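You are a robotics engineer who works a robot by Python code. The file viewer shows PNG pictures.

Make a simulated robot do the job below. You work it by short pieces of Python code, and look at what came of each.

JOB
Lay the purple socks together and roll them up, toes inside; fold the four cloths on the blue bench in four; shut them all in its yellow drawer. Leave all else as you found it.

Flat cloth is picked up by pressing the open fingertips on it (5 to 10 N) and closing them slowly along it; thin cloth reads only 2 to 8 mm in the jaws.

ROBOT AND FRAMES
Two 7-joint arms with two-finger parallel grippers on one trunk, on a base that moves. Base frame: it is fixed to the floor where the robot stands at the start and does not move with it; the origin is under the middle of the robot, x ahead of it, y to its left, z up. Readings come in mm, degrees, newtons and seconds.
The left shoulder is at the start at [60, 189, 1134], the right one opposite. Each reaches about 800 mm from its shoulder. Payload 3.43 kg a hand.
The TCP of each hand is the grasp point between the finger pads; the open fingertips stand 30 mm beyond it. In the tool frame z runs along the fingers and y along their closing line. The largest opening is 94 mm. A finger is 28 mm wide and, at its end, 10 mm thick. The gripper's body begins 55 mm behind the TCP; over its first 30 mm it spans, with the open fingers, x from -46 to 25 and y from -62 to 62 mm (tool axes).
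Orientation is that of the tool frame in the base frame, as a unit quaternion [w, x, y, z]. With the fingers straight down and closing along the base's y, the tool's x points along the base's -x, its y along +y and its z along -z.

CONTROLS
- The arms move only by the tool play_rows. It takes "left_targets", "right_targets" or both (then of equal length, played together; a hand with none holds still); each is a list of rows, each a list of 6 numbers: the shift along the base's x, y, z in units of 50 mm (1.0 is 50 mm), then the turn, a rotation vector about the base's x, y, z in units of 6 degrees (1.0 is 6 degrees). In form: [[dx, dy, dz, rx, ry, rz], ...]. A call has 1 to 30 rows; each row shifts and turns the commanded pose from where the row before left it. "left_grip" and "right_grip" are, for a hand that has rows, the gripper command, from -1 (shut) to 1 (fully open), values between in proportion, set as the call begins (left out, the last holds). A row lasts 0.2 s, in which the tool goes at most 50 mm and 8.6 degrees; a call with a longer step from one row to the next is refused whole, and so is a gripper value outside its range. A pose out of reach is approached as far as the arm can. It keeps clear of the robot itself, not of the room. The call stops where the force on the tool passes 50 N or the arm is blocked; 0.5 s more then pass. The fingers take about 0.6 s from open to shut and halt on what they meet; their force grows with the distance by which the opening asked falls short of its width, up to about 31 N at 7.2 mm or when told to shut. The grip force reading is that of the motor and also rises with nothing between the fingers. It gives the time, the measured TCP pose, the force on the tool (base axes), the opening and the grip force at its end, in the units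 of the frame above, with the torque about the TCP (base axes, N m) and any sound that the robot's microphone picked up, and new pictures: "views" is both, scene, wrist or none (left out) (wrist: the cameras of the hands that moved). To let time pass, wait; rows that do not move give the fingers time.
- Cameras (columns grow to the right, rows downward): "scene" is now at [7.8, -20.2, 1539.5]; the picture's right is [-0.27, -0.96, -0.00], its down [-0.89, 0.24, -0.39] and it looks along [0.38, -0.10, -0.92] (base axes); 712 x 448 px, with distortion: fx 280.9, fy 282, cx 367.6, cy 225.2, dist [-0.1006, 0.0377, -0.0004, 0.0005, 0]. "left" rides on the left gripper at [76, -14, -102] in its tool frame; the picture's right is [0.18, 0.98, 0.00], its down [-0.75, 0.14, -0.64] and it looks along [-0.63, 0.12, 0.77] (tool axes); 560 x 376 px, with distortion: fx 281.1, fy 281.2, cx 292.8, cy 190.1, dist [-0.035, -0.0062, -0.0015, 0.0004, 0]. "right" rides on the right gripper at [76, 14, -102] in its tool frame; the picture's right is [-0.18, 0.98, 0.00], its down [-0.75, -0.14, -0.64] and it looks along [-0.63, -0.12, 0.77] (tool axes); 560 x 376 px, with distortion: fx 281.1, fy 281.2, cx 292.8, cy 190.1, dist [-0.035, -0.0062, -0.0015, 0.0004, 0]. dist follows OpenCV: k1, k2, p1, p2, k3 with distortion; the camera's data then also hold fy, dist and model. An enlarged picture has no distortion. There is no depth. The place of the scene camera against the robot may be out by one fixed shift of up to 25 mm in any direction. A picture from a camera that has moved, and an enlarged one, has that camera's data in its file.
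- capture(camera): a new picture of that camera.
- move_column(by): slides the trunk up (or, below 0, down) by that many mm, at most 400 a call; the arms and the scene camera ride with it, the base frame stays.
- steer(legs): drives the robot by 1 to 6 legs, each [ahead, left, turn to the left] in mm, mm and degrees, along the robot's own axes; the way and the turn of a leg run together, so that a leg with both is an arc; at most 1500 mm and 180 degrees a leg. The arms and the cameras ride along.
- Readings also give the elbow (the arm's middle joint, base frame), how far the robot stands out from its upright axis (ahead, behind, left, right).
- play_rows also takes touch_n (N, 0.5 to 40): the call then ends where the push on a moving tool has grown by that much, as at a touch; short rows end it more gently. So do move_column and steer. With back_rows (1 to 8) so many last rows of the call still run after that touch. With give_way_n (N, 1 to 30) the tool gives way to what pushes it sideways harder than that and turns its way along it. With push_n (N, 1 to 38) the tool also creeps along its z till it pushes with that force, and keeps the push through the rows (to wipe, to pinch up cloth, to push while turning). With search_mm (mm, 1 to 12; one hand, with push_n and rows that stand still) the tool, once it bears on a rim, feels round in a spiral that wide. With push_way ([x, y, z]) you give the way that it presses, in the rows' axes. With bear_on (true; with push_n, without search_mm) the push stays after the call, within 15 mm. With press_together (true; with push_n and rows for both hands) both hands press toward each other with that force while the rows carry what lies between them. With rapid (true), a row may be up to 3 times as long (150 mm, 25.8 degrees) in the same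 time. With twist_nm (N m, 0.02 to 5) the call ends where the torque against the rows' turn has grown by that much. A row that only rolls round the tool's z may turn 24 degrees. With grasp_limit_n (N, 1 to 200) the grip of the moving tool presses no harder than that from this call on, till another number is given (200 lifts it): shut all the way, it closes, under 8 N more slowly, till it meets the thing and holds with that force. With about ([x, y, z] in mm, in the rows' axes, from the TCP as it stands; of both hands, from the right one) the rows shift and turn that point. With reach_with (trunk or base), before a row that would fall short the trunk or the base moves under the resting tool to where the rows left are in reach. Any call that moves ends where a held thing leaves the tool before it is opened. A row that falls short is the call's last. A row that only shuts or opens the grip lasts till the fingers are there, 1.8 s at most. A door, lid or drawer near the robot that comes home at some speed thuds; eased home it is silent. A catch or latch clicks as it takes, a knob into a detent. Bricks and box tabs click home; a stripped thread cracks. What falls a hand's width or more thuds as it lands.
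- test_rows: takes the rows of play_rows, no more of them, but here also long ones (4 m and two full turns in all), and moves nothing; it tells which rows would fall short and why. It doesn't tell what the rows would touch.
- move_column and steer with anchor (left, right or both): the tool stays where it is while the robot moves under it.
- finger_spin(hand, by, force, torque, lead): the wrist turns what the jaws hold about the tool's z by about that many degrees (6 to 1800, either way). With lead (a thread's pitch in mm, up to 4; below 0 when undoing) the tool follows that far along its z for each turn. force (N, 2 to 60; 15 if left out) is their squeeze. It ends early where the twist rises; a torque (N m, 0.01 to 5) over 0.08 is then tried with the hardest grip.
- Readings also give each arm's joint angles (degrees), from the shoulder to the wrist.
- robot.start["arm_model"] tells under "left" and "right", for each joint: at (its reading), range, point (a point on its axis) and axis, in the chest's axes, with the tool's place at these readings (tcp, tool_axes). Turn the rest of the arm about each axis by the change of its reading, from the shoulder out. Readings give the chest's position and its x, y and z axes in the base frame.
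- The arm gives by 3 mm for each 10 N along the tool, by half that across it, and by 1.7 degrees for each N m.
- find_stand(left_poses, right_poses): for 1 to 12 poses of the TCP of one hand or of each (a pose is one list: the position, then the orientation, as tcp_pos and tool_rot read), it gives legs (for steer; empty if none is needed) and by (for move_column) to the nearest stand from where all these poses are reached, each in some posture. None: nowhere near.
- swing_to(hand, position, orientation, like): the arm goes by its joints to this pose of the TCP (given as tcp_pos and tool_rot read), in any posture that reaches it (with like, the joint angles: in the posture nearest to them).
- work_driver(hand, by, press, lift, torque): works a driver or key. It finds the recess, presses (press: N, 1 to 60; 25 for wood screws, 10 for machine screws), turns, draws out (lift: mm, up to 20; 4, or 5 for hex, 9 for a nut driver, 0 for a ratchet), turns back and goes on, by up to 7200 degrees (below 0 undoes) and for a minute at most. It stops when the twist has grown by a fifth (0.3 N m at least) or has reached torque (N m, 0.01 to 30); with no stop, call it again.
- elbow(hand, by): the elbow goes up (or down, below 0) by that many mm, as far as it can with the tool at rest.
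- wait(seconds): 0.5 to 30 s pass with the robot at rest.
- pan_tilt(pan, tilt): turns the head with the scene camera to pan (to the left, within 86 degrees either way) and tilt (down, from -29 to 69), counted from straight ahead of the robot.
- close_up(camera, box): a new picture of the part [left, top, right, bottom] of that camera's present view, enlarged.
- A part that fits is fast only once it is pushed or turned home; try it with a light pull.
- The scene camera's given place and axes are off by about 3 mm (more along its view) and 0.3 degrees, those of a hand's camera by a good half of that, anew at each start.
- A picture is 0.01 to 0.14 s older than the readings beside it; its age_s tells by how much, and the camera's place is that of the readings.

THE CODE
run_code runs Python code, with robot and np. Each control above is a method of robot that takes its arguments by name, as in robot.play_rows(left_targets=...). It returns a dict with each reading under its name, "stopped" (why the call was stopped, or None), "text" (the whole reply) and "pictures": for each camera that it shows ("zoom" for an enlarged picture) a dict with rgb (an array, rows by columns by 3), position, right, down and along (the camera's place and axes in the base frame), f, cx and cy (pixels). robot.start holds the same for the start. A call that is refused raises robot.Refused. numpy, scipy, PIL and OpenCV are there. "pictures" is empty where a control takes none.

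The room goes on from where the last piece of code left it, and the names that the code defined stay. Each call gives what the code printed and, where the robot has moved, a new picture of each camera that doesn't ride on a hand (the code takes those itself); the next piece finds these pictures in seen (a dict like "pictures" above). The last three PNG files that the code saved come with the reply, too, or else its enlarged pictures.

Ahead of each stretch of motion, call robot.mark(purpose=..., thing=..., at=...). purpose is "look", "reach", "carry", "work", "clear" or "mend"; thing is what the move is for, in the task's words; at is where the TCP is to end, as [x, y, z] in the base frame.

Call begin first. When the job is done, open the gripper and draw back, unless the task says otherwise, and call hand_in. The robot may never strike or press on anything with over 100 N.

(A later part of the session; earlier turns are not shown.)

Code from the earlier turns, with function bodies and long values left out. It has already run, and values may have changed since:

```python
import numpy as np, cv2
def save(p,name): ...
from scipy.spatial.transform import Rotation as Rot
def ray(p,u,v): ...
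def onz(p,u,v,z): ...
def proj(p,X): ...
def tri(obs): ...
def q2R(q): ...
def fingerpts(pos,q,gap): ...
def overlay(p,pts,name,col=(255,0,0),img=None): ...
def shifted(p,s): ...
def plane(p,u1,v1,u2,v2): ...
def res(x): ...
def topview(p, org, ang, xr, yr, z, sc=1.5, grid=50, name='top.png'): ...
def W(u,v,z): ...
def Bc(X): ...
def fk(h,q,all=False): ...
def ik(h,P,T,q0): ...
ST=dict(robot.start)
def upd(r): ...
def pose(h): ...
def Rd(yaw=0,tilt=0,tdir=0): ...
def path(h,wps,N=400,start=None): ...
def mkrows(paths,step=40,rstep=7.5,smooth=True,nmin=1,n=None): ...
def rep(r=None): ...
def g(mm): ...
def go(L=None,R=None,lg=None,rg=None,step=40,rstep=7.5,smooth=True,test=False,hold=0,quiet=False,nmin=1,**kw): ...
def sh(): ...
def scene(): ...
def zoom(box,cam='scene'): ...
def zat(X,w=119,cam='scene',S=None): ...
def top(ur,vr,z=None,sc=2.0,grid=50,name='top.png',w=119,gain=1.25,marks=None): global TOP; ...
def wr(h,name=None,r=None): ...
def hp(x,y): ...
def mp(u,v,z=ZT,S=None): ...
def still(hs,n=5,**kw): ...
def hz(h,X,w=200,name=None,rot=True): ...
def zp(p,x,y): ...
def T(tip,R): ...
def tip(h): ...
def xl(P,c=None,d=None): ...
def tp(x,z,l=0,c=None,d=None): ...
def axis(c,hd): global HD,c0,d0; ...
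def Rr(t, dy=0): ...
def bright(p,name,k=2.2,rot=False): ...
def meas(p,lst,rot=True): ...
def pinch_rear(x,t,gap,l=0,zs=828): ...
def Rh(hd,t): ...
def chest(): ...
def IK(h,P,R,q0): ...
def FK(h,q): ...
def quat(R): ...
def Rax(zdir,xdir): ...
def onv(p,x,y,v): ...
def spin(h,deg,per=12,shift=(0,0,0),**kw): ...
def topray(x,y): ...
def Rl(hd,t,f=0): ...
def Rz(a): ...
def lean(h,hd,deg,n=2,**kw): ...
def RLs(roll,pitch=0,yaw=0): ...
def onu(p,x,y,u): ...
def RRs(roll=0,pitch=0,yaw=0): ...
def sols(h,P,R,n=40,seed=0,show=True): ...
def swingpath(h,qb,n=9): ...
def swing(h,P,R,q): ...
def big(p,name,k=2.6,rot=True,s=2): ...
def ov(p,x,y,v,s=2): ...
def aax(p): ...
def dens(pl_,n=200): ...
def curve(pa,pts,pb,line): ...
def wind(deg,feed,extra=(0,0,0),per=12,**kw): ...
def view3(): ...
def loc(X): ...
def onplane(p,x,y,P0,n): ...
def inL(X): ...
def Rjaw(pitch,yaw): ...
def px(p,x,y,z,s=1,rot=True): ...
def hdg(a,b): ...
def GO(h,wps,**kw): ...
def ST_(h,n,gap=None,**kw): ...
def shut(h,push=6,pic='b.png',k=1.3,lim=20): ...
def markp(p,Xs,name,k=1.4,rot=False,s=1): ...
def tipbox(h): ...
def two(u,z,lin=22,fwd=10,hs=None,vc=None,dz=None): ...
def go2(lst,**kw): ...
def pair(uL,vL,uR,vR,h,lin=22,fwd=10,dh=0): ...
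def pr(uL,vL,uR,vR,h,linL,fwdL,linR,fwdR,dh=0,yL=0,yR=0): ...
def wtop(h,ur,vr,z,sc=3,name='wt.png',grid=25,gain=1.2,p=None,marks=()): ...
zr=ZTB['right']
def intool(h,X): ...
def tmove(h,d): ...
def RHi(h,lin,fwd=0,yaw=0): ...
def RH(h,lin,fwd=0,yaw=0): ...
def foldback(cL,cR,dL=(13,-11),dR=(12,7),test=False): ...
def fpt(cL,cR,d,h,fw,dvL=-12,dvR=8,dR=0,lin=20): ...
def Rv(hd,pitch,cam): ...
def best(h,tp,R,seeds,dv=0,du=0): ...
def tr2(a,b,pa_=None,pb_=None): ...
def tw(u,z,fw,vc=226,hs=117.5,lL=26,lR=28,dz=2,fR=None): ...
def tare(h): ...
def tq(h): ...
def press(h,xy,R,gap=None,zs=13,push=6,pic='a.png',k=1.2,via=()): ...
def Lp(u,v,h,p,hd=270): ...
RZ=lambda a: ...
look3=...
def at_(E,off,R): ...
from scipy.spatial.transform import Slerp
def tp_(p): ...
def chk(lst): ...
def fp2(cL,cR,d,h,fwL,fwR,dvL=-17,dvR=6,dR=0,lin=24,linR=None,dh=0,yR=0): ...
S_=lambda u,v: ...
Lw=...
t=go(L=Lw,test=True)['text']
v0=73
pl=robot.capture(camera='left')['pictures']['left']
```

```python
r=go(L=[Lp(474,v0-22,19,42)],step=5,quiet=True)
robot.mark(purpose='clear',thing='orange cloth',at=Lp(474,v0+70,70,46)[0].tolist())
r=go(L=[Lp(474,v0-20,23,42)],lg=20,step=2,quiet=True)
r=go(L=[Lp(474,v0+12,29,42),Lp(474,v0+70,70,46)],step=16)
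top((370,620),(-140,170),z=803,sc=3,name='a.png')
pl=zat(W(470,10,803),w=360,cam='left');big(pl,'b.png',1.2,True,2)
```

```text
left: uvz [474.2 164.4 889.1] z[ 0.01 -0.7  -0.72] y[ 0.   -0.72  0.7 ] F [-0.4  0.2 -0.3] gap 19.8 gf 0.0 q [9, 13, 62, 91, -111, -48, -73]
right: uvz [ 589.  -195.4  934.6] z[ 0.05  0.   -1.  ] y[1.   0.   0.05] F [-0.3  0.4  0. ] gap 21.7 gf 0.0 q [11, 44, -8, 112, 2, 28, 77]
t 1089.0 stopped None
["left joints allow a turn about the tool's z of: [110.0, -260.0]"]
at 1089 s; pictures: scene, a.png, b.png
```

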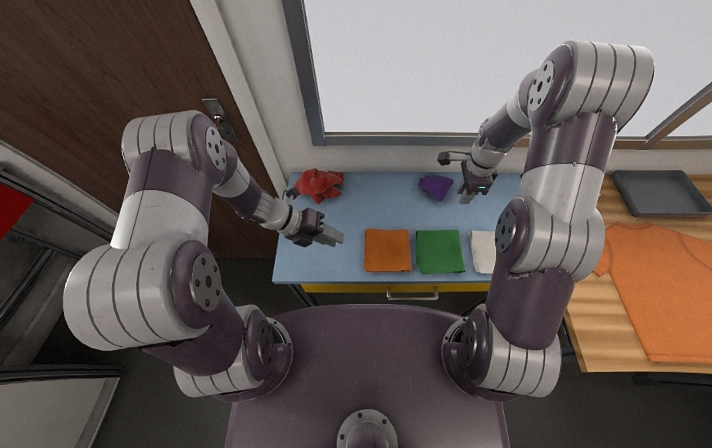

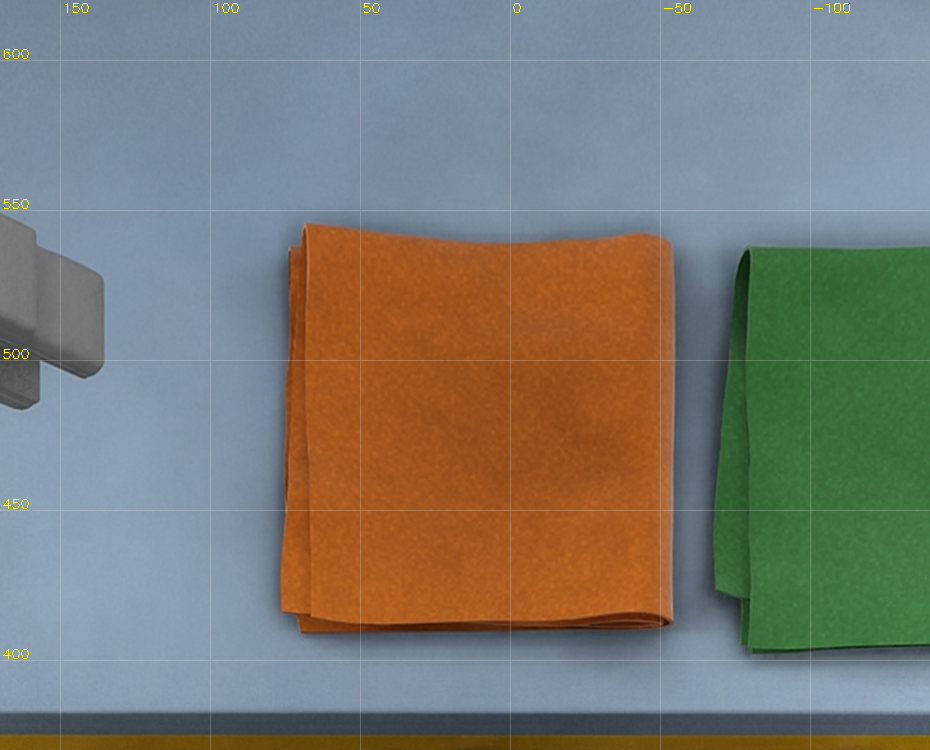

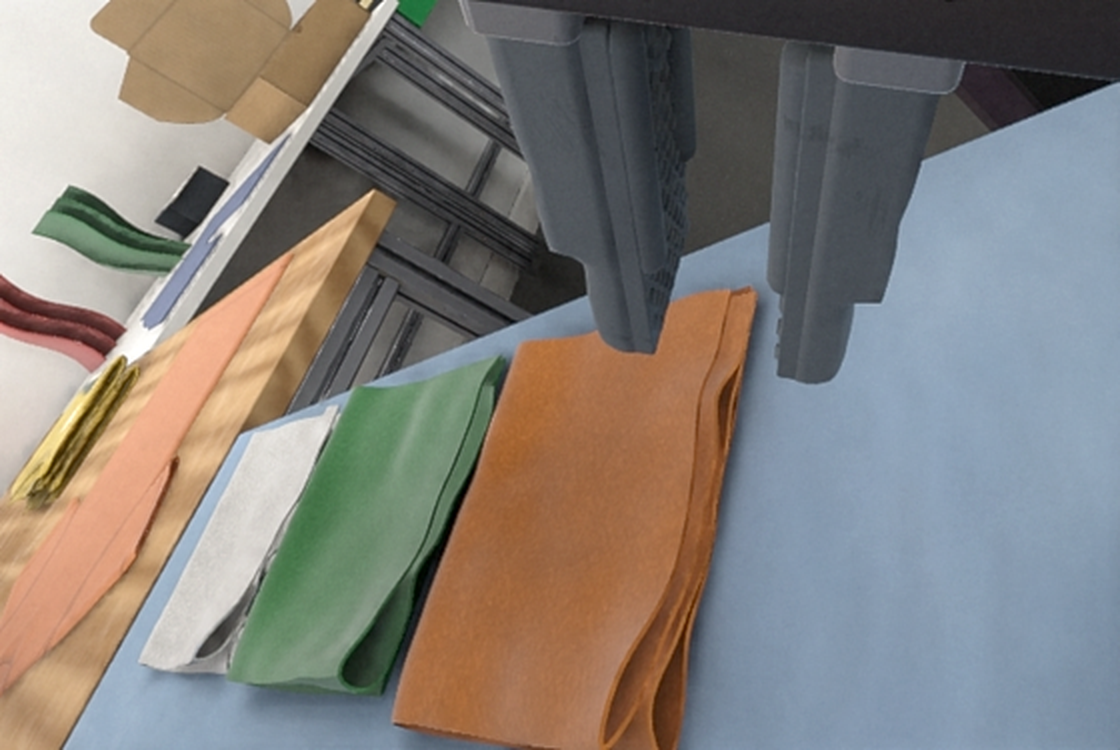

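```python
Ro=Rh(180,3.2)
WAIT2=T((460,305,975),RLs(180,5,30))
Lw=[T((465,235,920),Slerp([0,1],Rot.concatenate([pose('left')[1],WAIT2[1]]))(0.4)),T((461,295,965),Slerp([0,1],Rot.concatenate([pose('left')[1],WAIT2[1]]))(0.85)),WAIT2]
Rw=[T((598,-60,900),Ro),T((615,130,880),Ro),T((630,219,836),Ro)]
chk(list(zip(Lw,Rw)))
t=go(L=Lw,R=Rw,test=True)['text']
if 'every row' in t:
    robot.mark(purpose='reach',thing='red cloth, corner',at=T((637,220,zr),Ro)[0].tolist())
    r=go(L=Lw,R=Rw,lg=33,step=35)
    pb=zat(W(640,220,808),w=240,cam='right');big(pb,'b.png',1.3,True,2)
    pa=zat(W(640,220,808),w=119);big(pa,'a.png',1.3,False,2)
    wtop('right',(590,700),(160,280),zr+1,sc=7,name='c.png');
```

```text
d 324 left [35, 26, 53, 88, -125, -73, -42] e0.0 right [-8, 46, -8, 111, -1, 28, 99] e0.0 
d 241 left [53, 32, 49, 92, -121, -87, -10] e0.0 right [-30, 60, -11, 89, -2, 40, 122] e0.0 
d 236 left [57, 32, 49, 97, -117, -87, 0] e0.0 right [-38, 78, -14, 63, -2, 51, 129] e0.0 
15 every row is in reach
left: uvz [445.6 331.1 977.3] z[ 0.5  -0.87 -0.07] y[0.87 0.49 0.04] F [-0.4  0.  -0.4] gap 32.9 gf 0.0 q [57, 33, 46, 98, -117, -87, 0]
right: uvz [628.1 218.9 866.7] z[ 0.06  0.   -1.  ] y[1.   0.   0.06] F [0.1 0.3 0. ] gap 21.7 gf 0.1 q [-38, 76, -11, 62, -2, 50, 129]
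t 1093.3 stopped None
["left joints allow a turn about the tool's z of: [190.0, -180.0]", "right joints allow a turn about the tool's z of: [40.0, -300.0]"]
at 1093 s; pictures: scene, b.png, a.png, c.png
```

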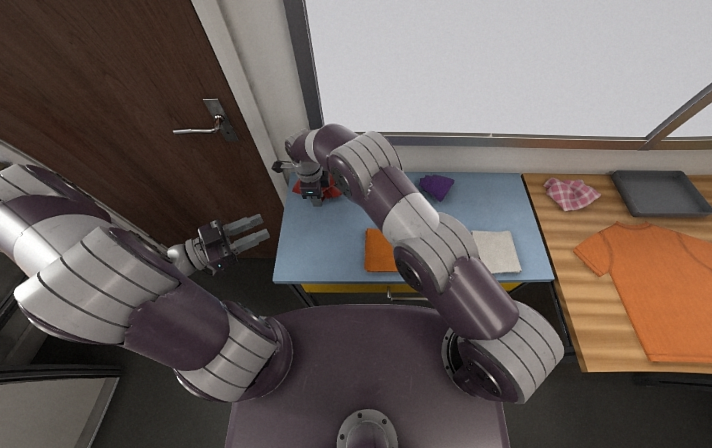

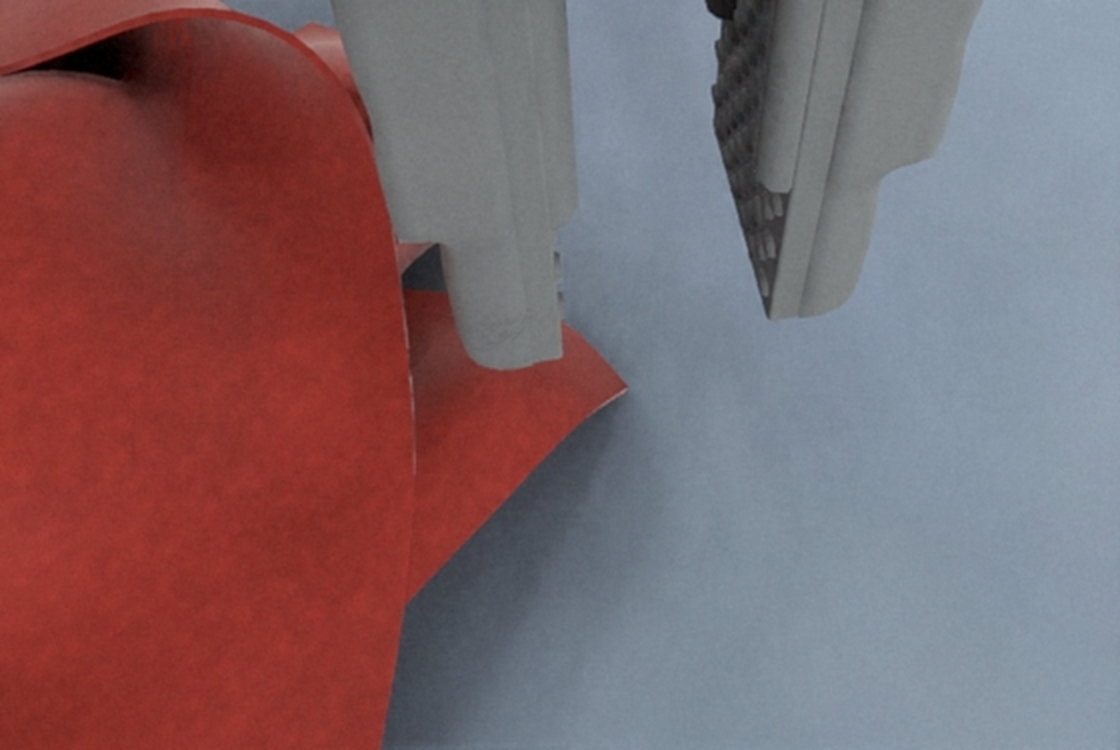

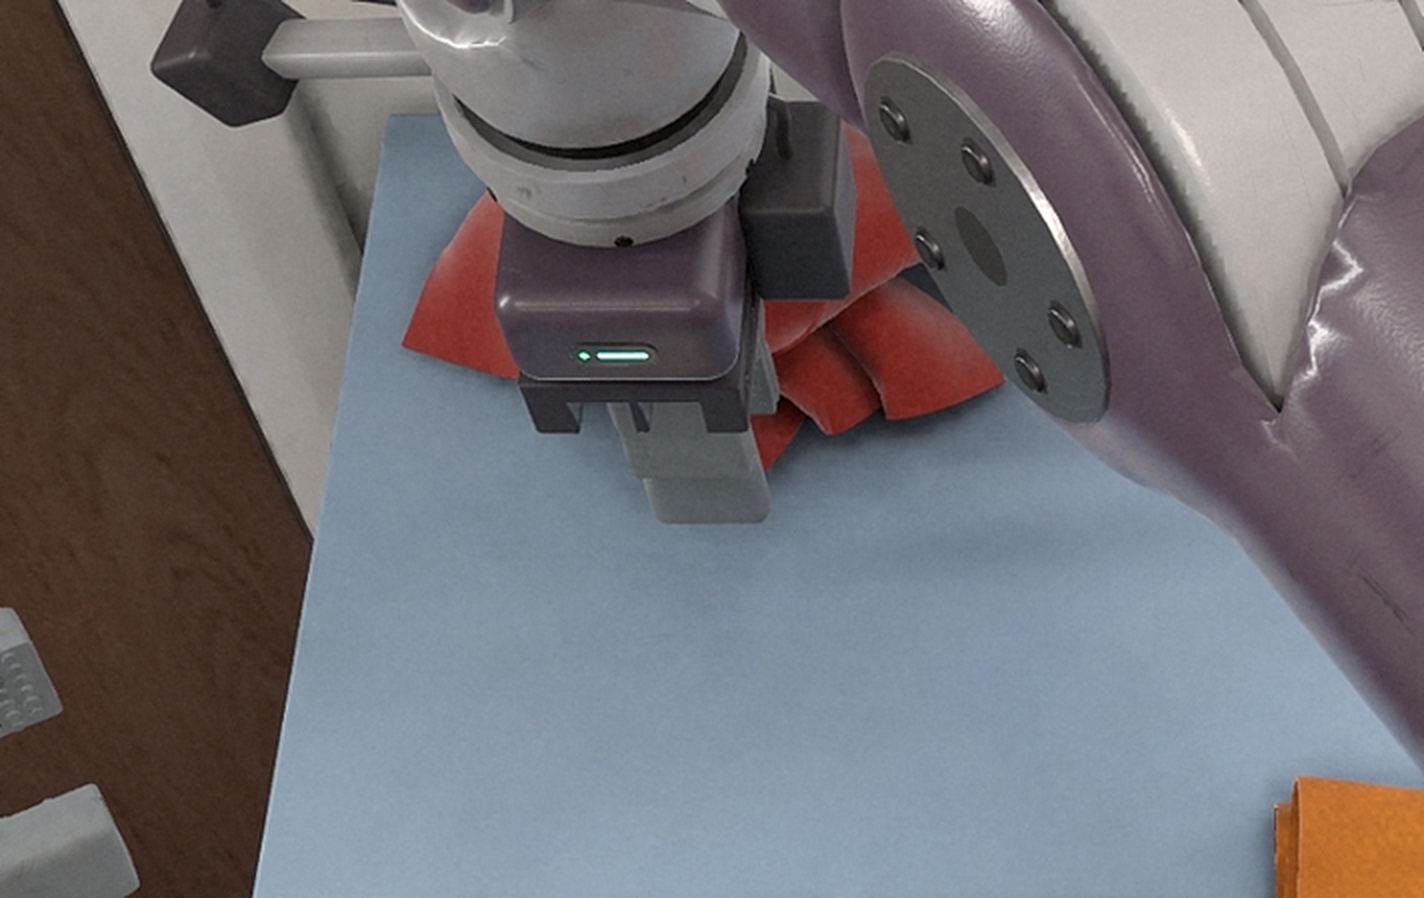

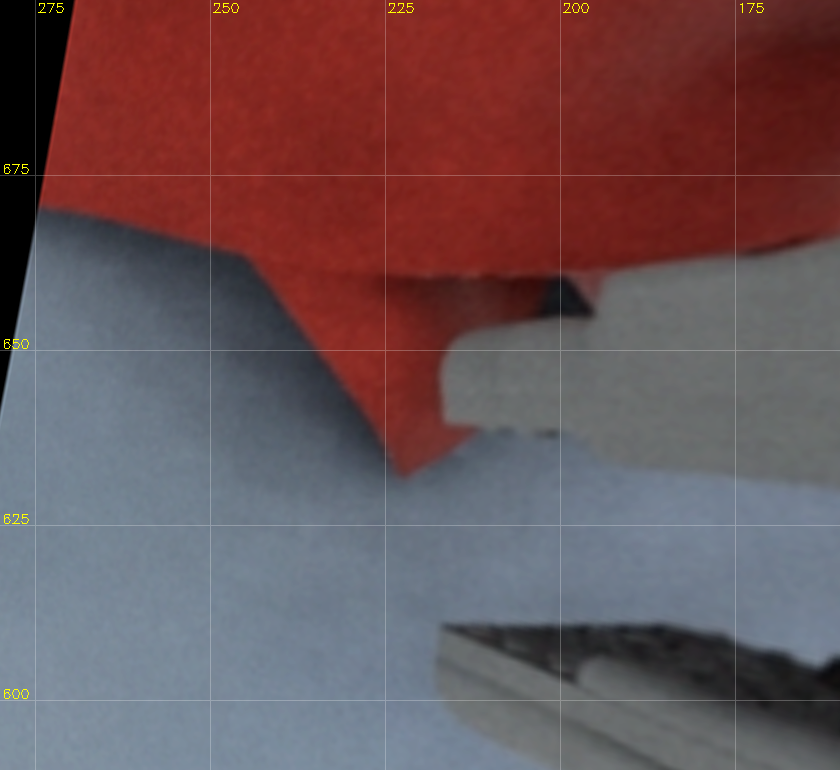

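```python
GO('right',[T((631,222,zr+20),Ro),T((636,222.5,zr+11),Ro)],step=9,quiet=True);tare('right')
GO('right',[T((636.5,222.5,zr-6),Ro)],step=5,touch_n=2.5,quiet=True)
ST_('right',2,push_n=6,quiet=True);tq('right');print(tip('right').round(1),Bc(pose('right')[1].as_matrix()[:,2]).round(3))
pb=zat(W(*tip('right')),w=160,cam='right');big(pb,'b.png',1.4,True,2)
```

```text
right tool F [-1.1  0.2 -6.8] T [ 0.122  0.04  -0.018] load at x 11 y -19
[635.8 222.6 806.2] [ 0.057 -0.005 -0.998]
at 1096 s; pictures: scene, b.png
```

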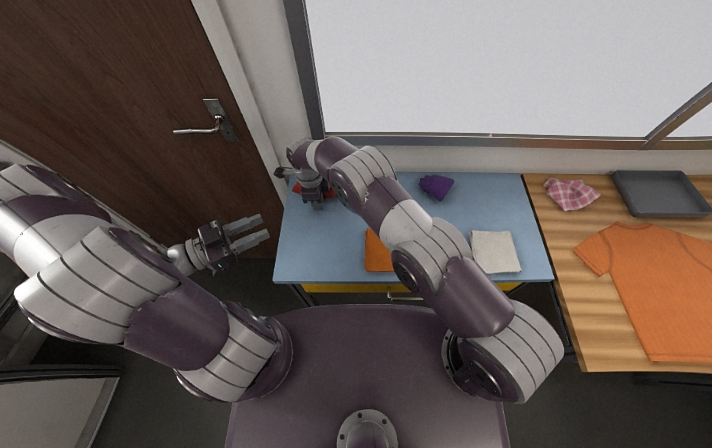

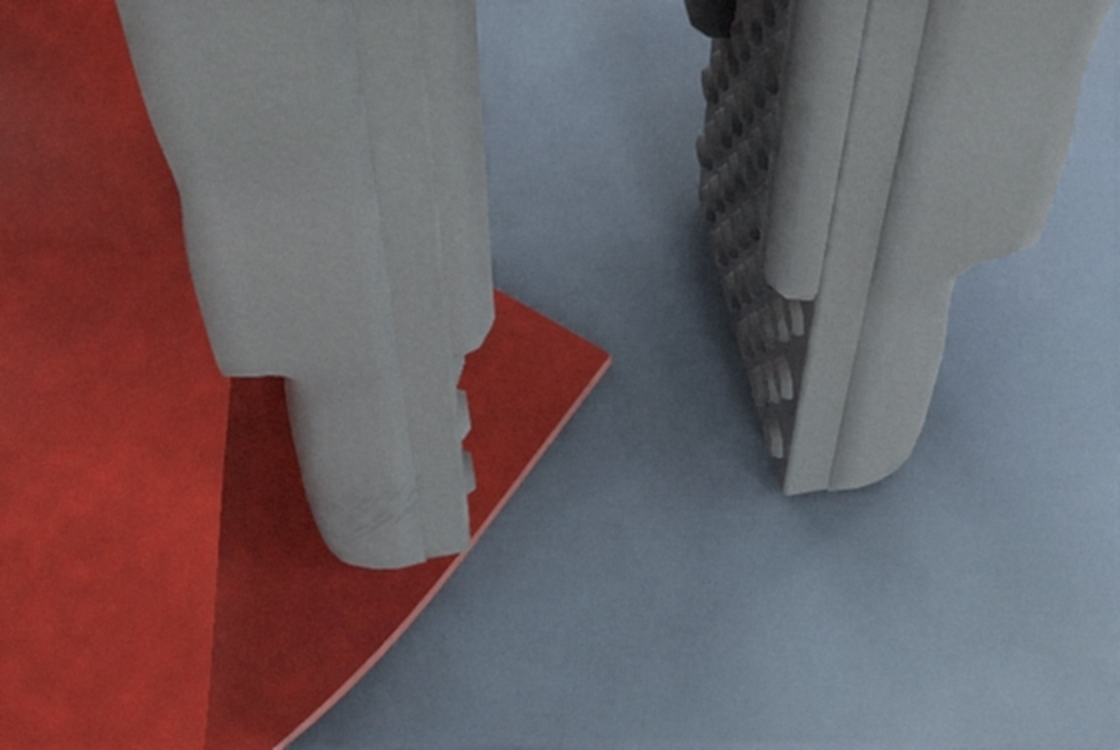

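```python
lean('right',330,0.6,n=1,push_n=7);o=tq('right');print(o,Bc(pose('right')[1].as_matrix()[:,2]).round(3))
```

```text
right tool F [-0.7 -0.6 -7.1] T [-0.033 -0.03  -0.002] load at x -1 y 7
(np.float64(-1.2958433268371452), np.float64(7.325227253392383)) [ 0.052  0.001 -0.999]
at 1097 s; pictures: scene
```

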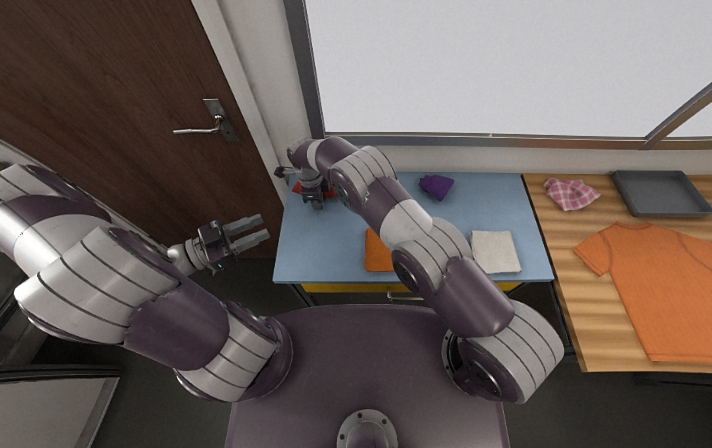

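```python
lean('right',180,0.75,n=1,push_n=7);o=tq('right');print(Bc(pose('right')[1].as_matrix()[:,2]).round(3))
shut('right',push=7,pic=None)
pb=zat(W(*tip('right')),w=160,cam='right');big(pb,'b.png',1.4,True,2)
```

```text
right tool F [-1.  -0.5 -7. ] T [ 0.137  0.024 -0.018] load at x 8 y -17
[ 0.06   0.002 -0.998]
gap 0.0 20.2
right tool F [ 0.1  1.9 -7.8] T [-0.03   0.033  0.002] load at x 4 y -3
at 1100 s; pictures: scene, b.png
```

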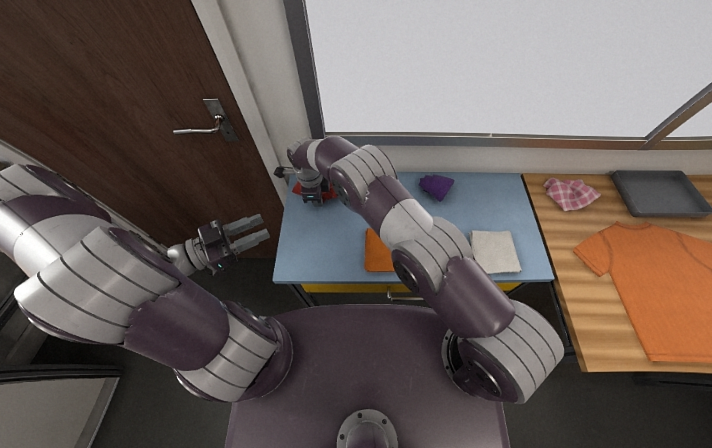

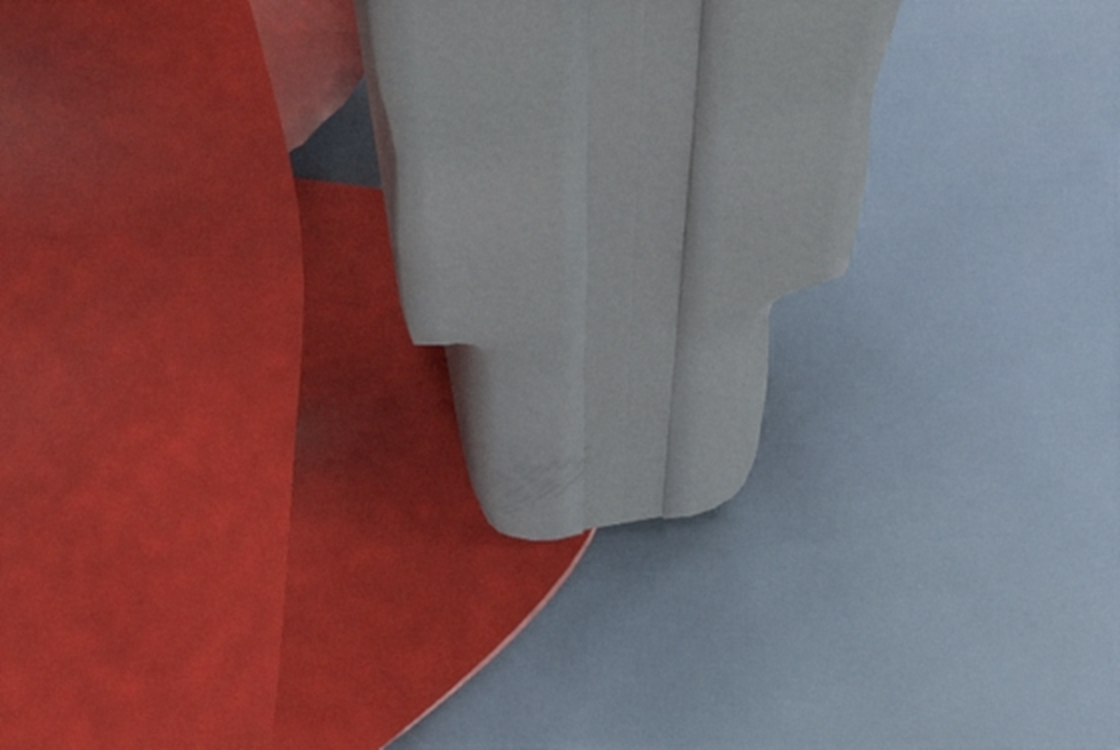

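```python
robot.mark(purpose='mend',thing='red cloth, corner',at=T((634,222,zr+10),Ro)[0].tolist())
r=go(R=[T((633,222.5,zr+14),Rh(180,4))],step=12,quiet=True)
ST_('right',2,gap=22)
pb=zat(W(632,222,807),w=180,cam='right');big(pb,'b.png',1.4,True,2)
wtop('right',(590,690),(170,270),zr+3,sc=7,name='a.png',marks=[(tip('right')[0]+s*11,tip('right')[1]+d) for d in(-14,14) for s in(-1,1)]);
pl=robot.capture(camera='left')['pictures']['left'];print(proj(pl,W(632,222,800)))
```

```text
left: uvz [445.7 331.2 977.4] z[ 0.5  -0.87 -0.07] y[0.87 0.49 0.04] F [-0.8  0.1 -0.2] gap 32.9 gf 0.1 q [57, 33, 46, 98, -117, -87, 0]
right: uvz [629.8 221.7 843.2] z[ 0.07 -0.01 -1.  ] y[ 1.   -0.    0.07] F [0.3 0.4 0.1] gap 22.0 gf 0.0 q [-38, 79, -10, 59, -4, 49, 130]
t 1101.5 stopped None
["right joints allow a turn about the tool's z of: [40.0, -300.0]"]
[[ 468.3553892  -140.57164758]]
at 1102 s; pictures: scene, b.png, a.png
```

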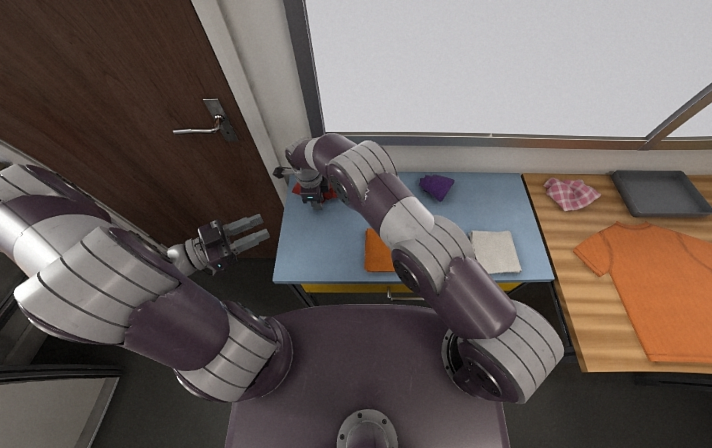

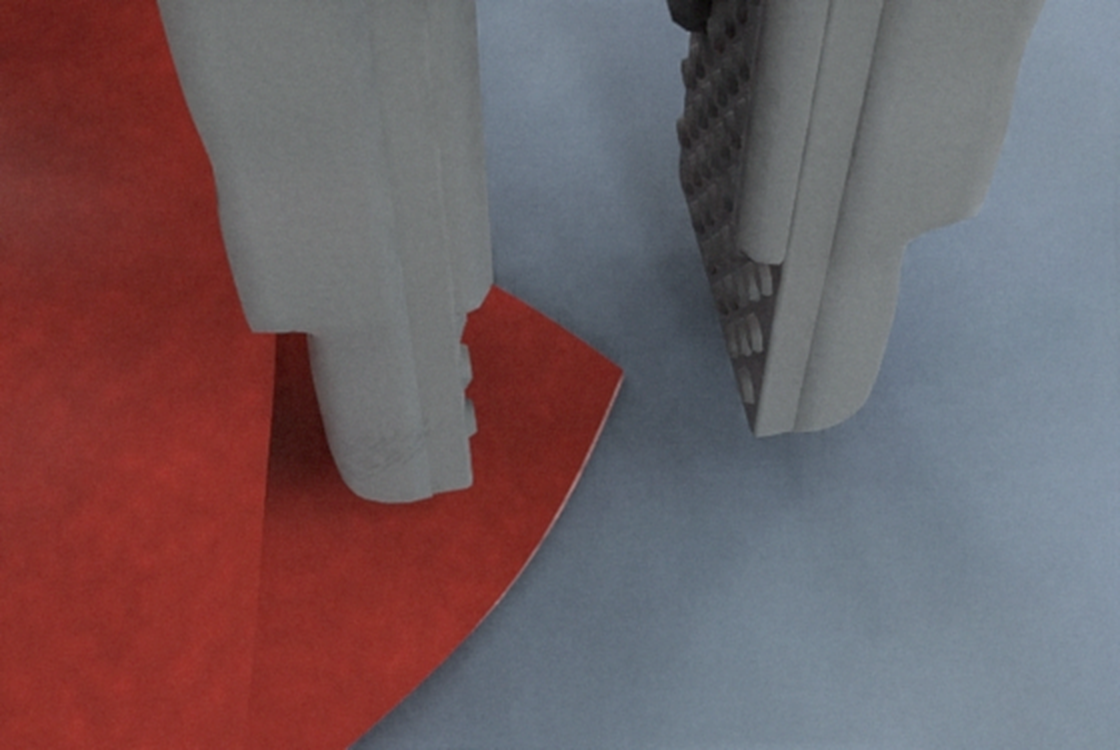

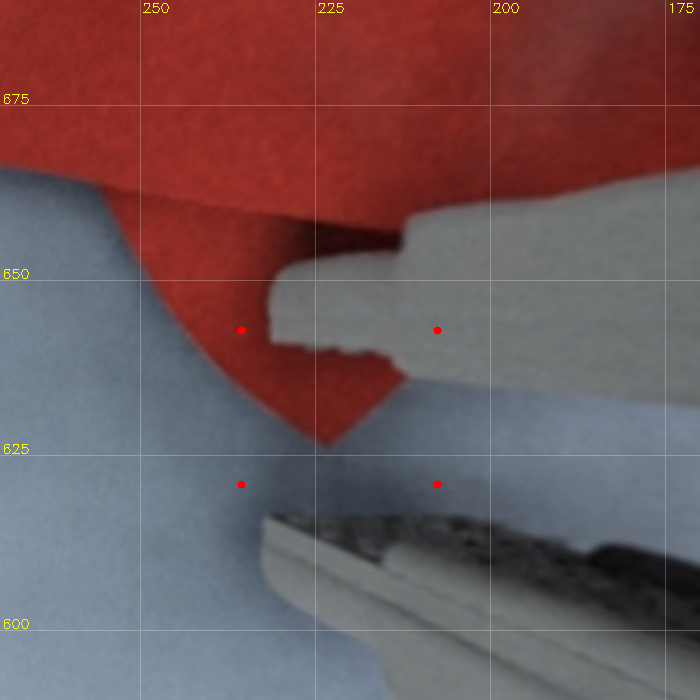

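```python
Ro=Rh(180,3.5)
GO('right',[T((635,223,zr+8),Ro)],step=6,quiet=True);tare('right')
GO('right',[T((635.3,223,zr-6),Ro)],step=5,touch_n=2.5,quiet=True)
ST_('right',2,push_n=7,quiet=True);tq('right');print(tip('right').round(1),Bc(pose('right')[1].as_matrix()[:,2]).round(3))
pb=zat(W(*tip('right')),w=160,cam='right');big(pb,'b.png',1.4,True,2)
```

```text
right tool F [ 1.8  0.2 -6.5] T [0.015 0.069 0.004] load at x 2 y -3
[635.5 223.5 806.1] [ 0.057  0.002 -0.998]
at 1104 s; pictures: scene, b.png
```

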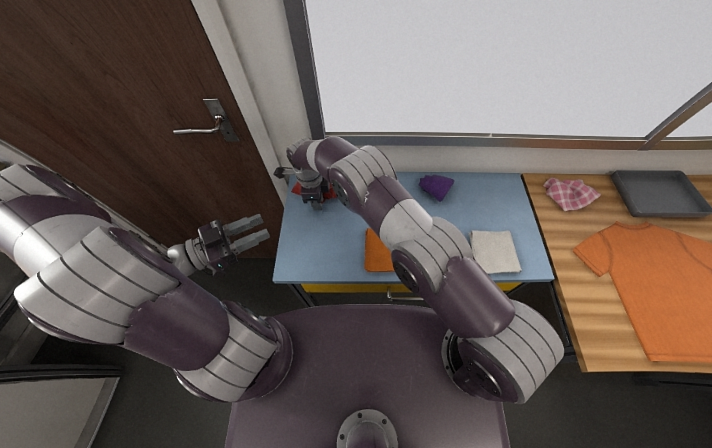

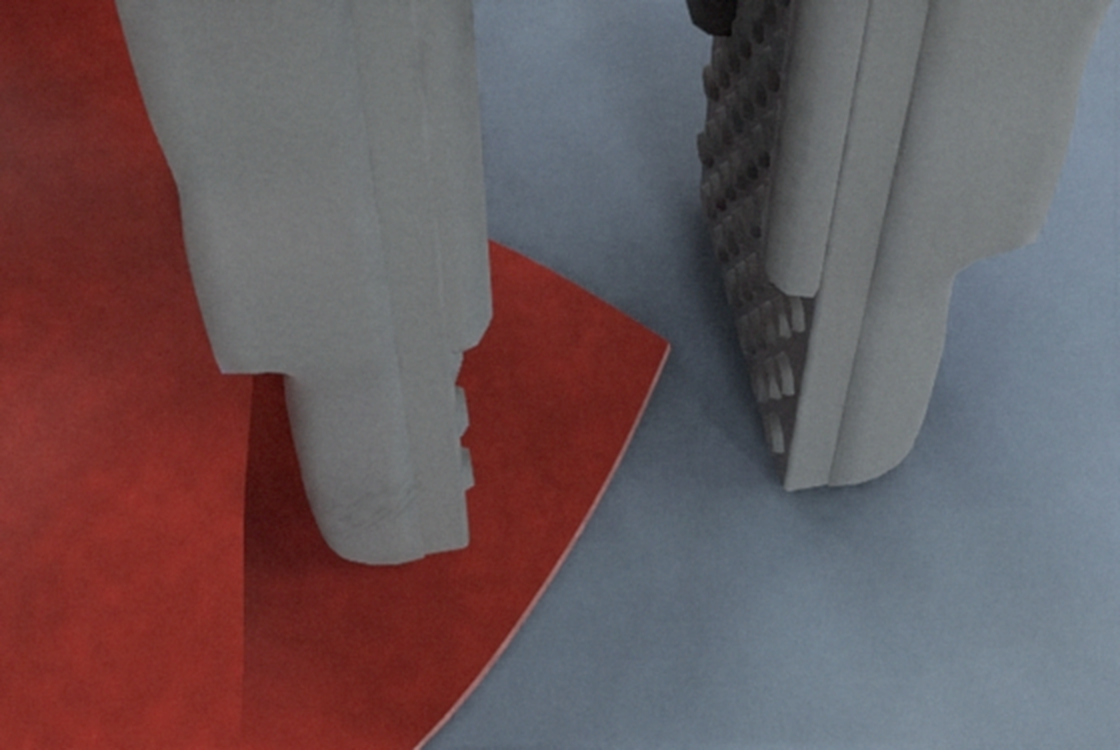

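```python
lean('right',180,0.7,n=1,push_n=7);o=tq('right');print(Bc(pose('right')[1].as_matrix()[:,2]).round(3))
shut('right',push=7,pic=None)
pb=zat(W(*tip('right')),w=160,cam='right');big(pb,'b.png',1.4,True,2)
```

```text
right tool F [ 1.5 -1.4 -5.5] T [0.049 0.099 0.007] load at x 10 y -1
[ 0.067  0.005 -0.998]
gap 1.7 19.3
right tool F [ 0.4  1.  -6.8] T [-0.046  0.05  -0.006] load at x 6 y 2
at 1107 s; pictures: scene, b.png
```

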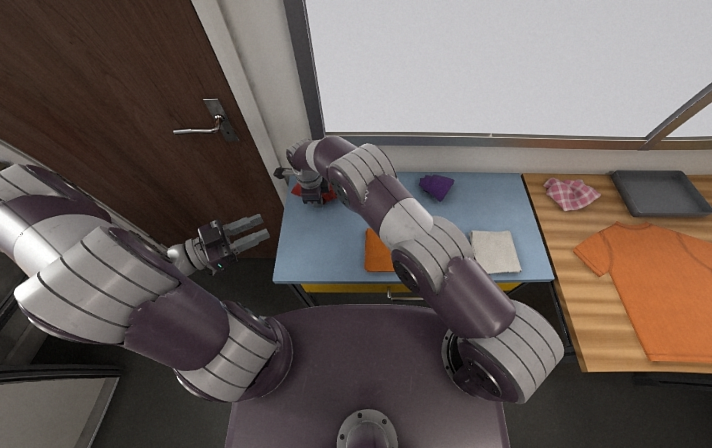

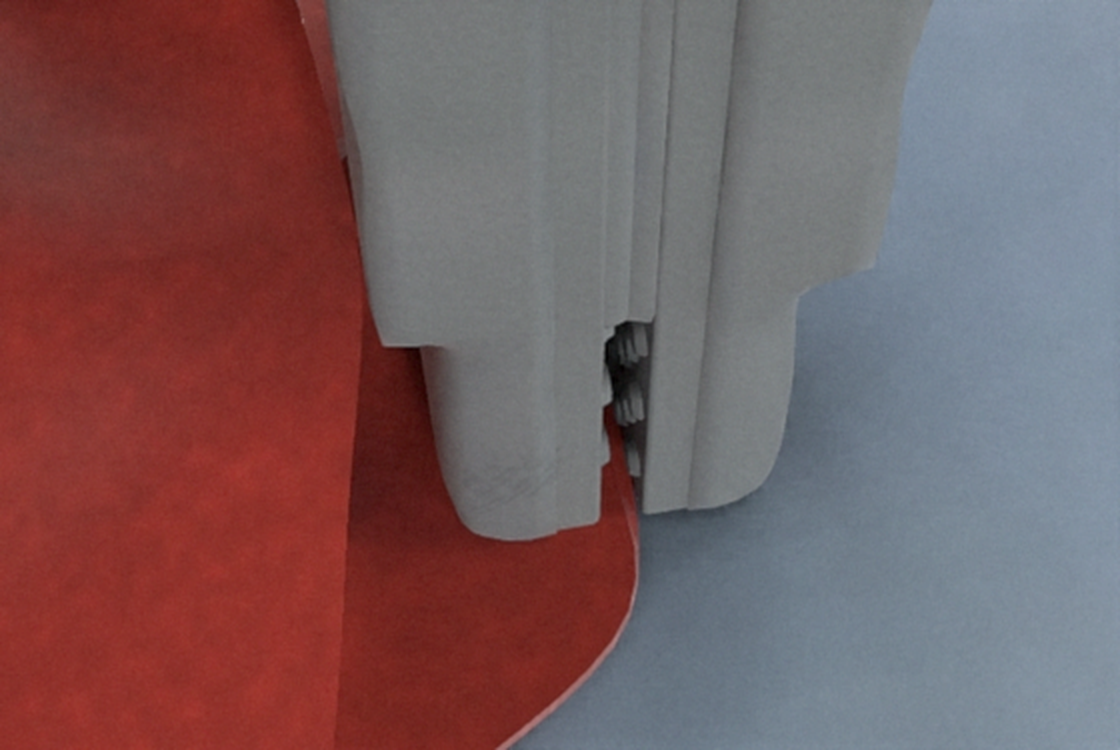

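```python
def ease(rows,extra=7,p=1.7):
    P=np.r_[np.zeros((1,6)),np.cumsum(rows,0)];N=len(rows);s=np.linspace(0,1,N+extra);s=(1-(1-s)**p)*N
    return np.diff(np.stack([np.interp(s,np.arange(N+1),P[:,i]) for i in range(6)],1),axis=0)
Rw=[T((632,221,860),Rd(-90,6,5)),T((628,208,980),Rd(-92,16,15)),T((615,175,1100),Rd(-100,26,15)),T((595,110,1185),Rd(-114,31,8)),T((582,35,1197),Rd(-130,31,0))]
q=np.array(ST['right_joint angles'],float)
for b in Rw: q,e=IK('right',b[0],b[1],q);print('   ',q.round(0).astype(int).tolist(),round(e,1))
rows=ease(mkrows({'right':path('right',Rw)},24,7.5)['right']);print(len(rows))
t=robot.test_rows(right_targets=rows.tolist())['text'];print(t)
if 'every row' in t:
    robot.mark(purpose='carry',thing='red cloth, hanging by a corner',at=Rw[-1][0].tolist())
    r=upd(robot.play_rows(right_targets=rows.tolist()));rep(r)
    look3((575,55,965))
```

```text
[-38, 71, -10, 66, -4, 48, 131] 0.0
    [-38, 50, -10, 85, -9, 40, 137] 0.0
    [-38, 32, -13, 98, -15, 39, 148] 0.0
    [-35, 19, -16, 106, -19, 45, 160] 0.0
    [-28, 11, -17, 114, -20, 45, 168] 0.0
27
every row is in reach
left: uvz [445.4 331.  977.4] z[ 0.5  -0.87 -0.07] y[0.87 0.49 0.04] F [-0.8  0.1 -0.3] gap 32.9 gf 0.2 q [57, 33, 46, 98, -117, -87, 0]
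right: uvz [ 566.3   34.3 1219.3] z[ 0.51  0.   -0.86] y[ 0.66 -0.64  0.39] F [ 0.1  1.  -0.8] gap 1.5 gf 19.0 q [-28, 8, -10, 111, -20, 45, 169]
t 1112.4 stopped None
["right joints allow a turn about the tool's z of: [0.0, -340.0]"]
at 1115 s; pictures: scene, a.png, b.png, c.png
```

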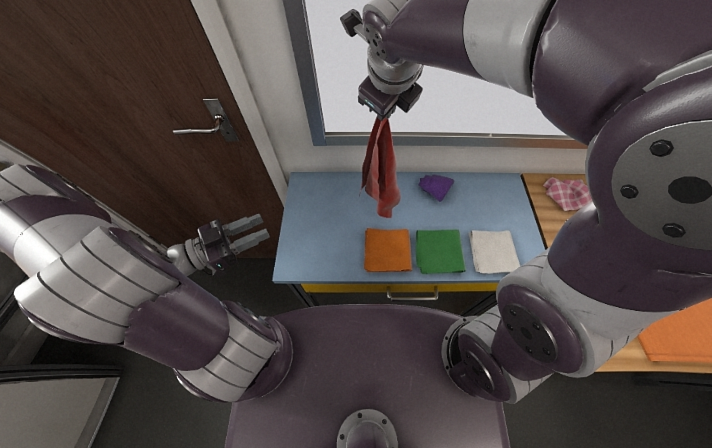

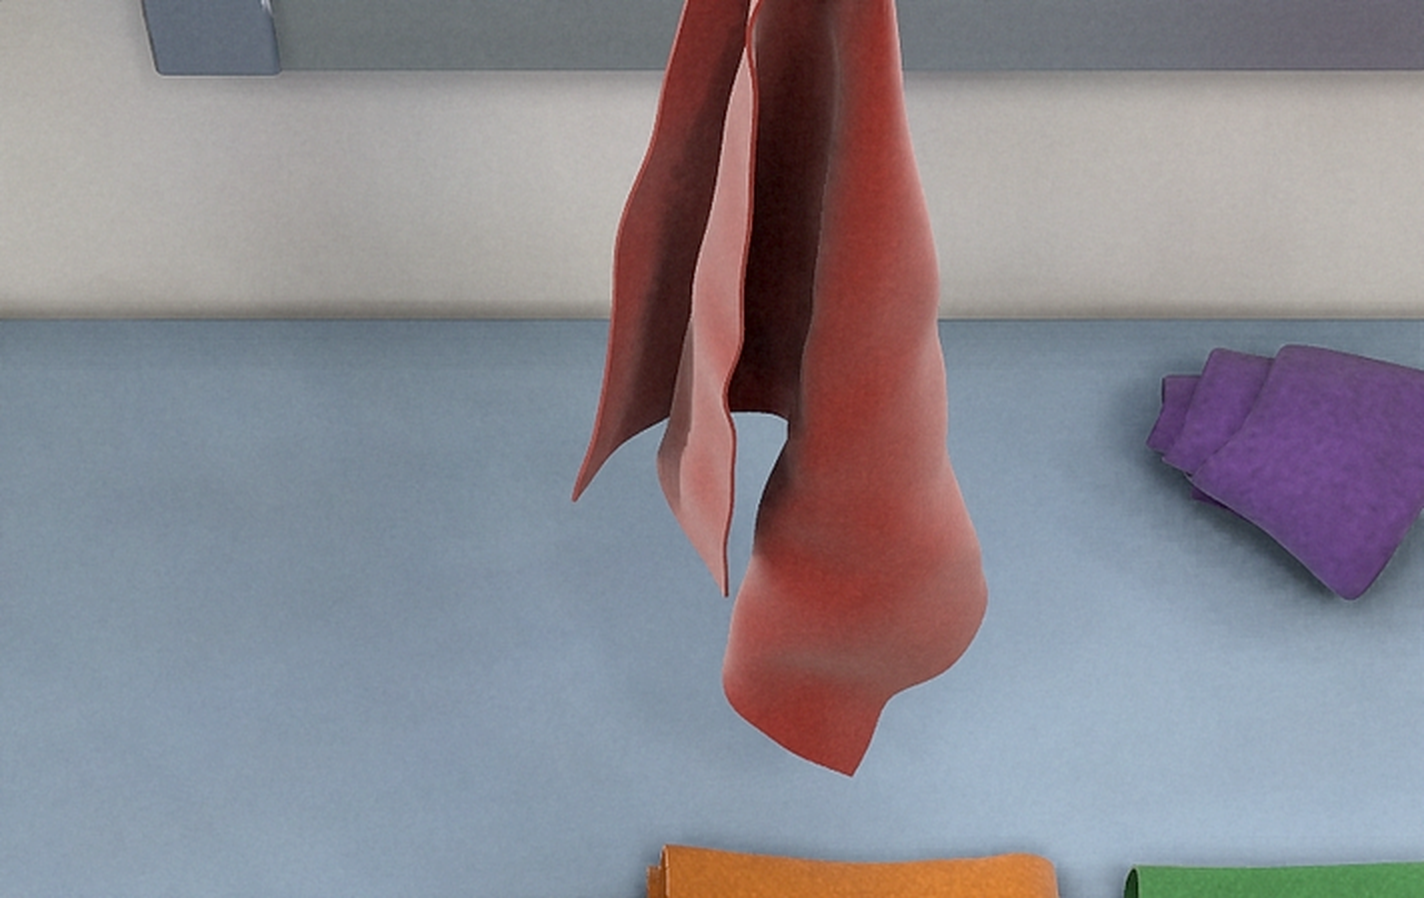

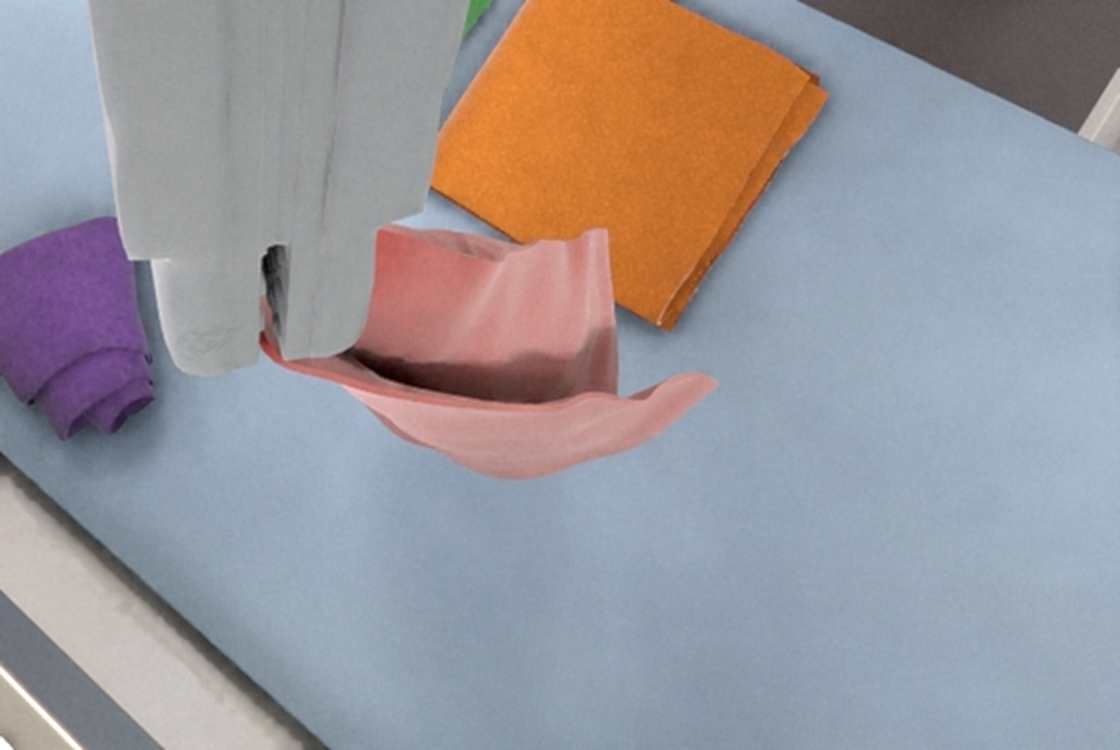

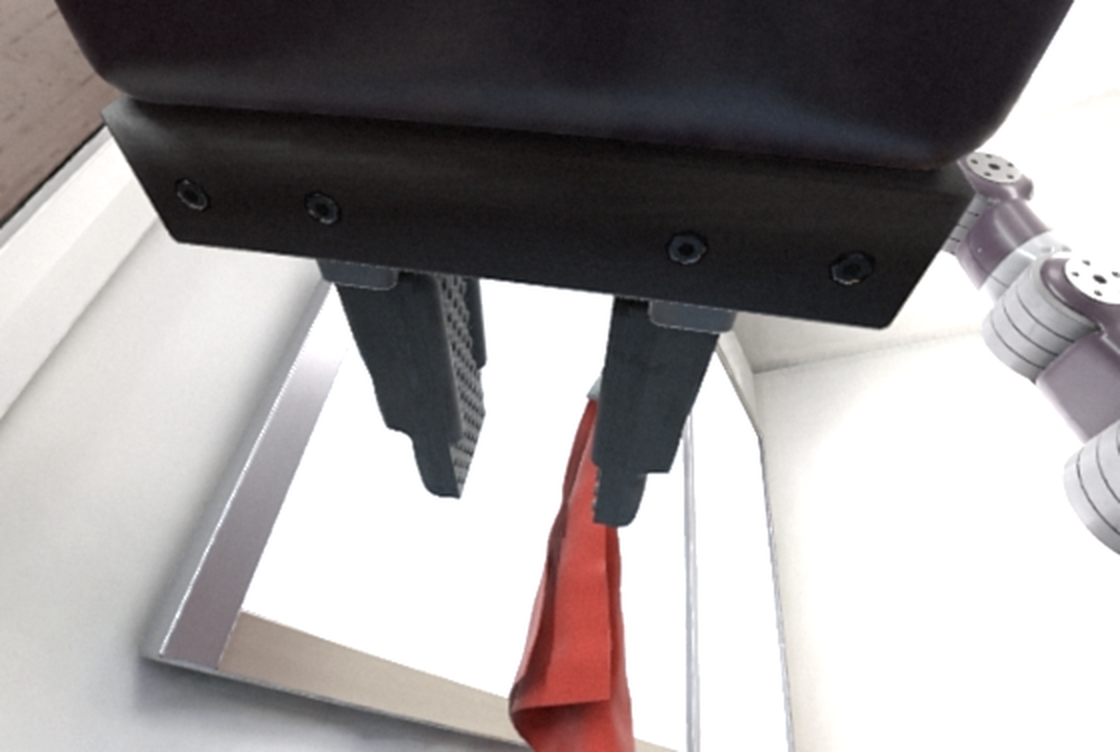

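```python
X,e=tr2((575,500),(718,383),pa,pb);print('corner',X,e)
print('other',tr2((726,596),(606,230),pa,pb))
print('lobe',tr2((657,460),(617,390),pa,pb))
for p_ in [(718,383),(665,430),(600,458),(520,478)]: print(px(pb,*p_,X[2]-3,2).round(0))
pl3=zat(W(*X),w=140,cam='left');big(pl3,'c.png',1.3,True,2);print((np.array(zp(pl3,*proj(pl3,W(*X))[0]))*2).round(0))
```

```text
corner [552.5  94.1 973.8] [2.7, 2.7]
other (array([530.7,  50.2, 961.9]), [1.8, 1.8])
lobe (array([570. ,  72.8, 967.8]), [2.8, 2.8])
[552.  97. 971.]
[572.  92. 971.]
[589.  81. 971.]
[607.  66. 971.]
[556. 367.]
at 1117 s; pictures: c.png
```

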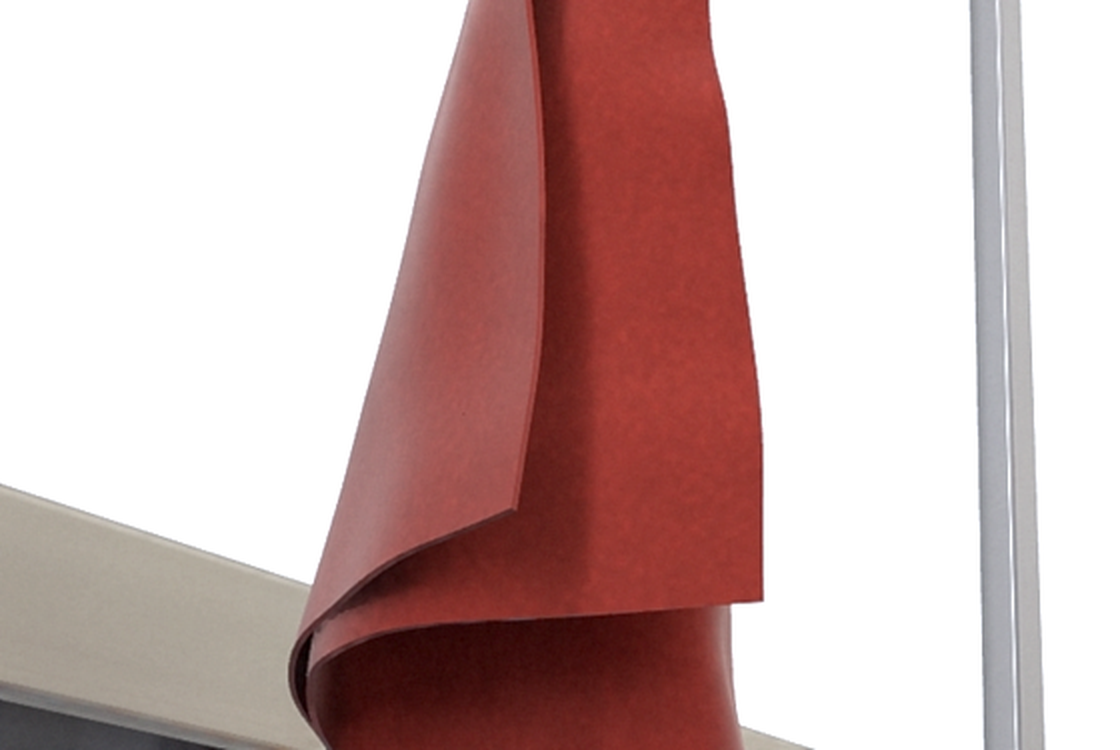

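```python
pa2=zat(W(565,90,955),w=119)
X,e=tr2((575,500),(516,510),pa,pl3);print(X,e)
for p_ in [(718,383),(665,430),(600,458),(520,478),(617,390)]: print(px(pb,*p_,X[2]-3,2).round(0))
Rc=RLs(180,5,57)
Lw=[T((500,190,970),RLs(180,5,46)),T(at_(X,(9,0,55),Rc),Rc),T(at_(X,(9,0,16),Rc),Rc)]
q=np.array(ST['left_joint angles'],float)
for b in Lw+[T(at_(X,(9,0,-17),Rc),Rc)]: q,e=IK('left',b[0],b[1],q);print('   ',q.round(0).astype(int).tolist(),round(e,1))
go(L=Lw+[T(at_(X,(9,0,-17),Rc),Rc)],test=True);big(pa2,'a.png',1.3,False,2)
```

```text
[561.9  90.5 956.4] [3.2, 3.2]
[552.  97. 953.]
[572.  92. 953.]
[590.  81. 953.]
[609.  65. 953.]
[570.  75. 953.]
    [31, 26, 60, 113, -75, -91, -22] 0.0
    [-6, 27, 65, 115, -29, -111, -17] 0.0
    [-12, 28, 60, 112, -22, -106, -12] 0.0
    [-15, 30, 57, 108, -18, -101, -9] 0.0
7 every row is in reach
at 1117 s; pictures: scene, a.png
```

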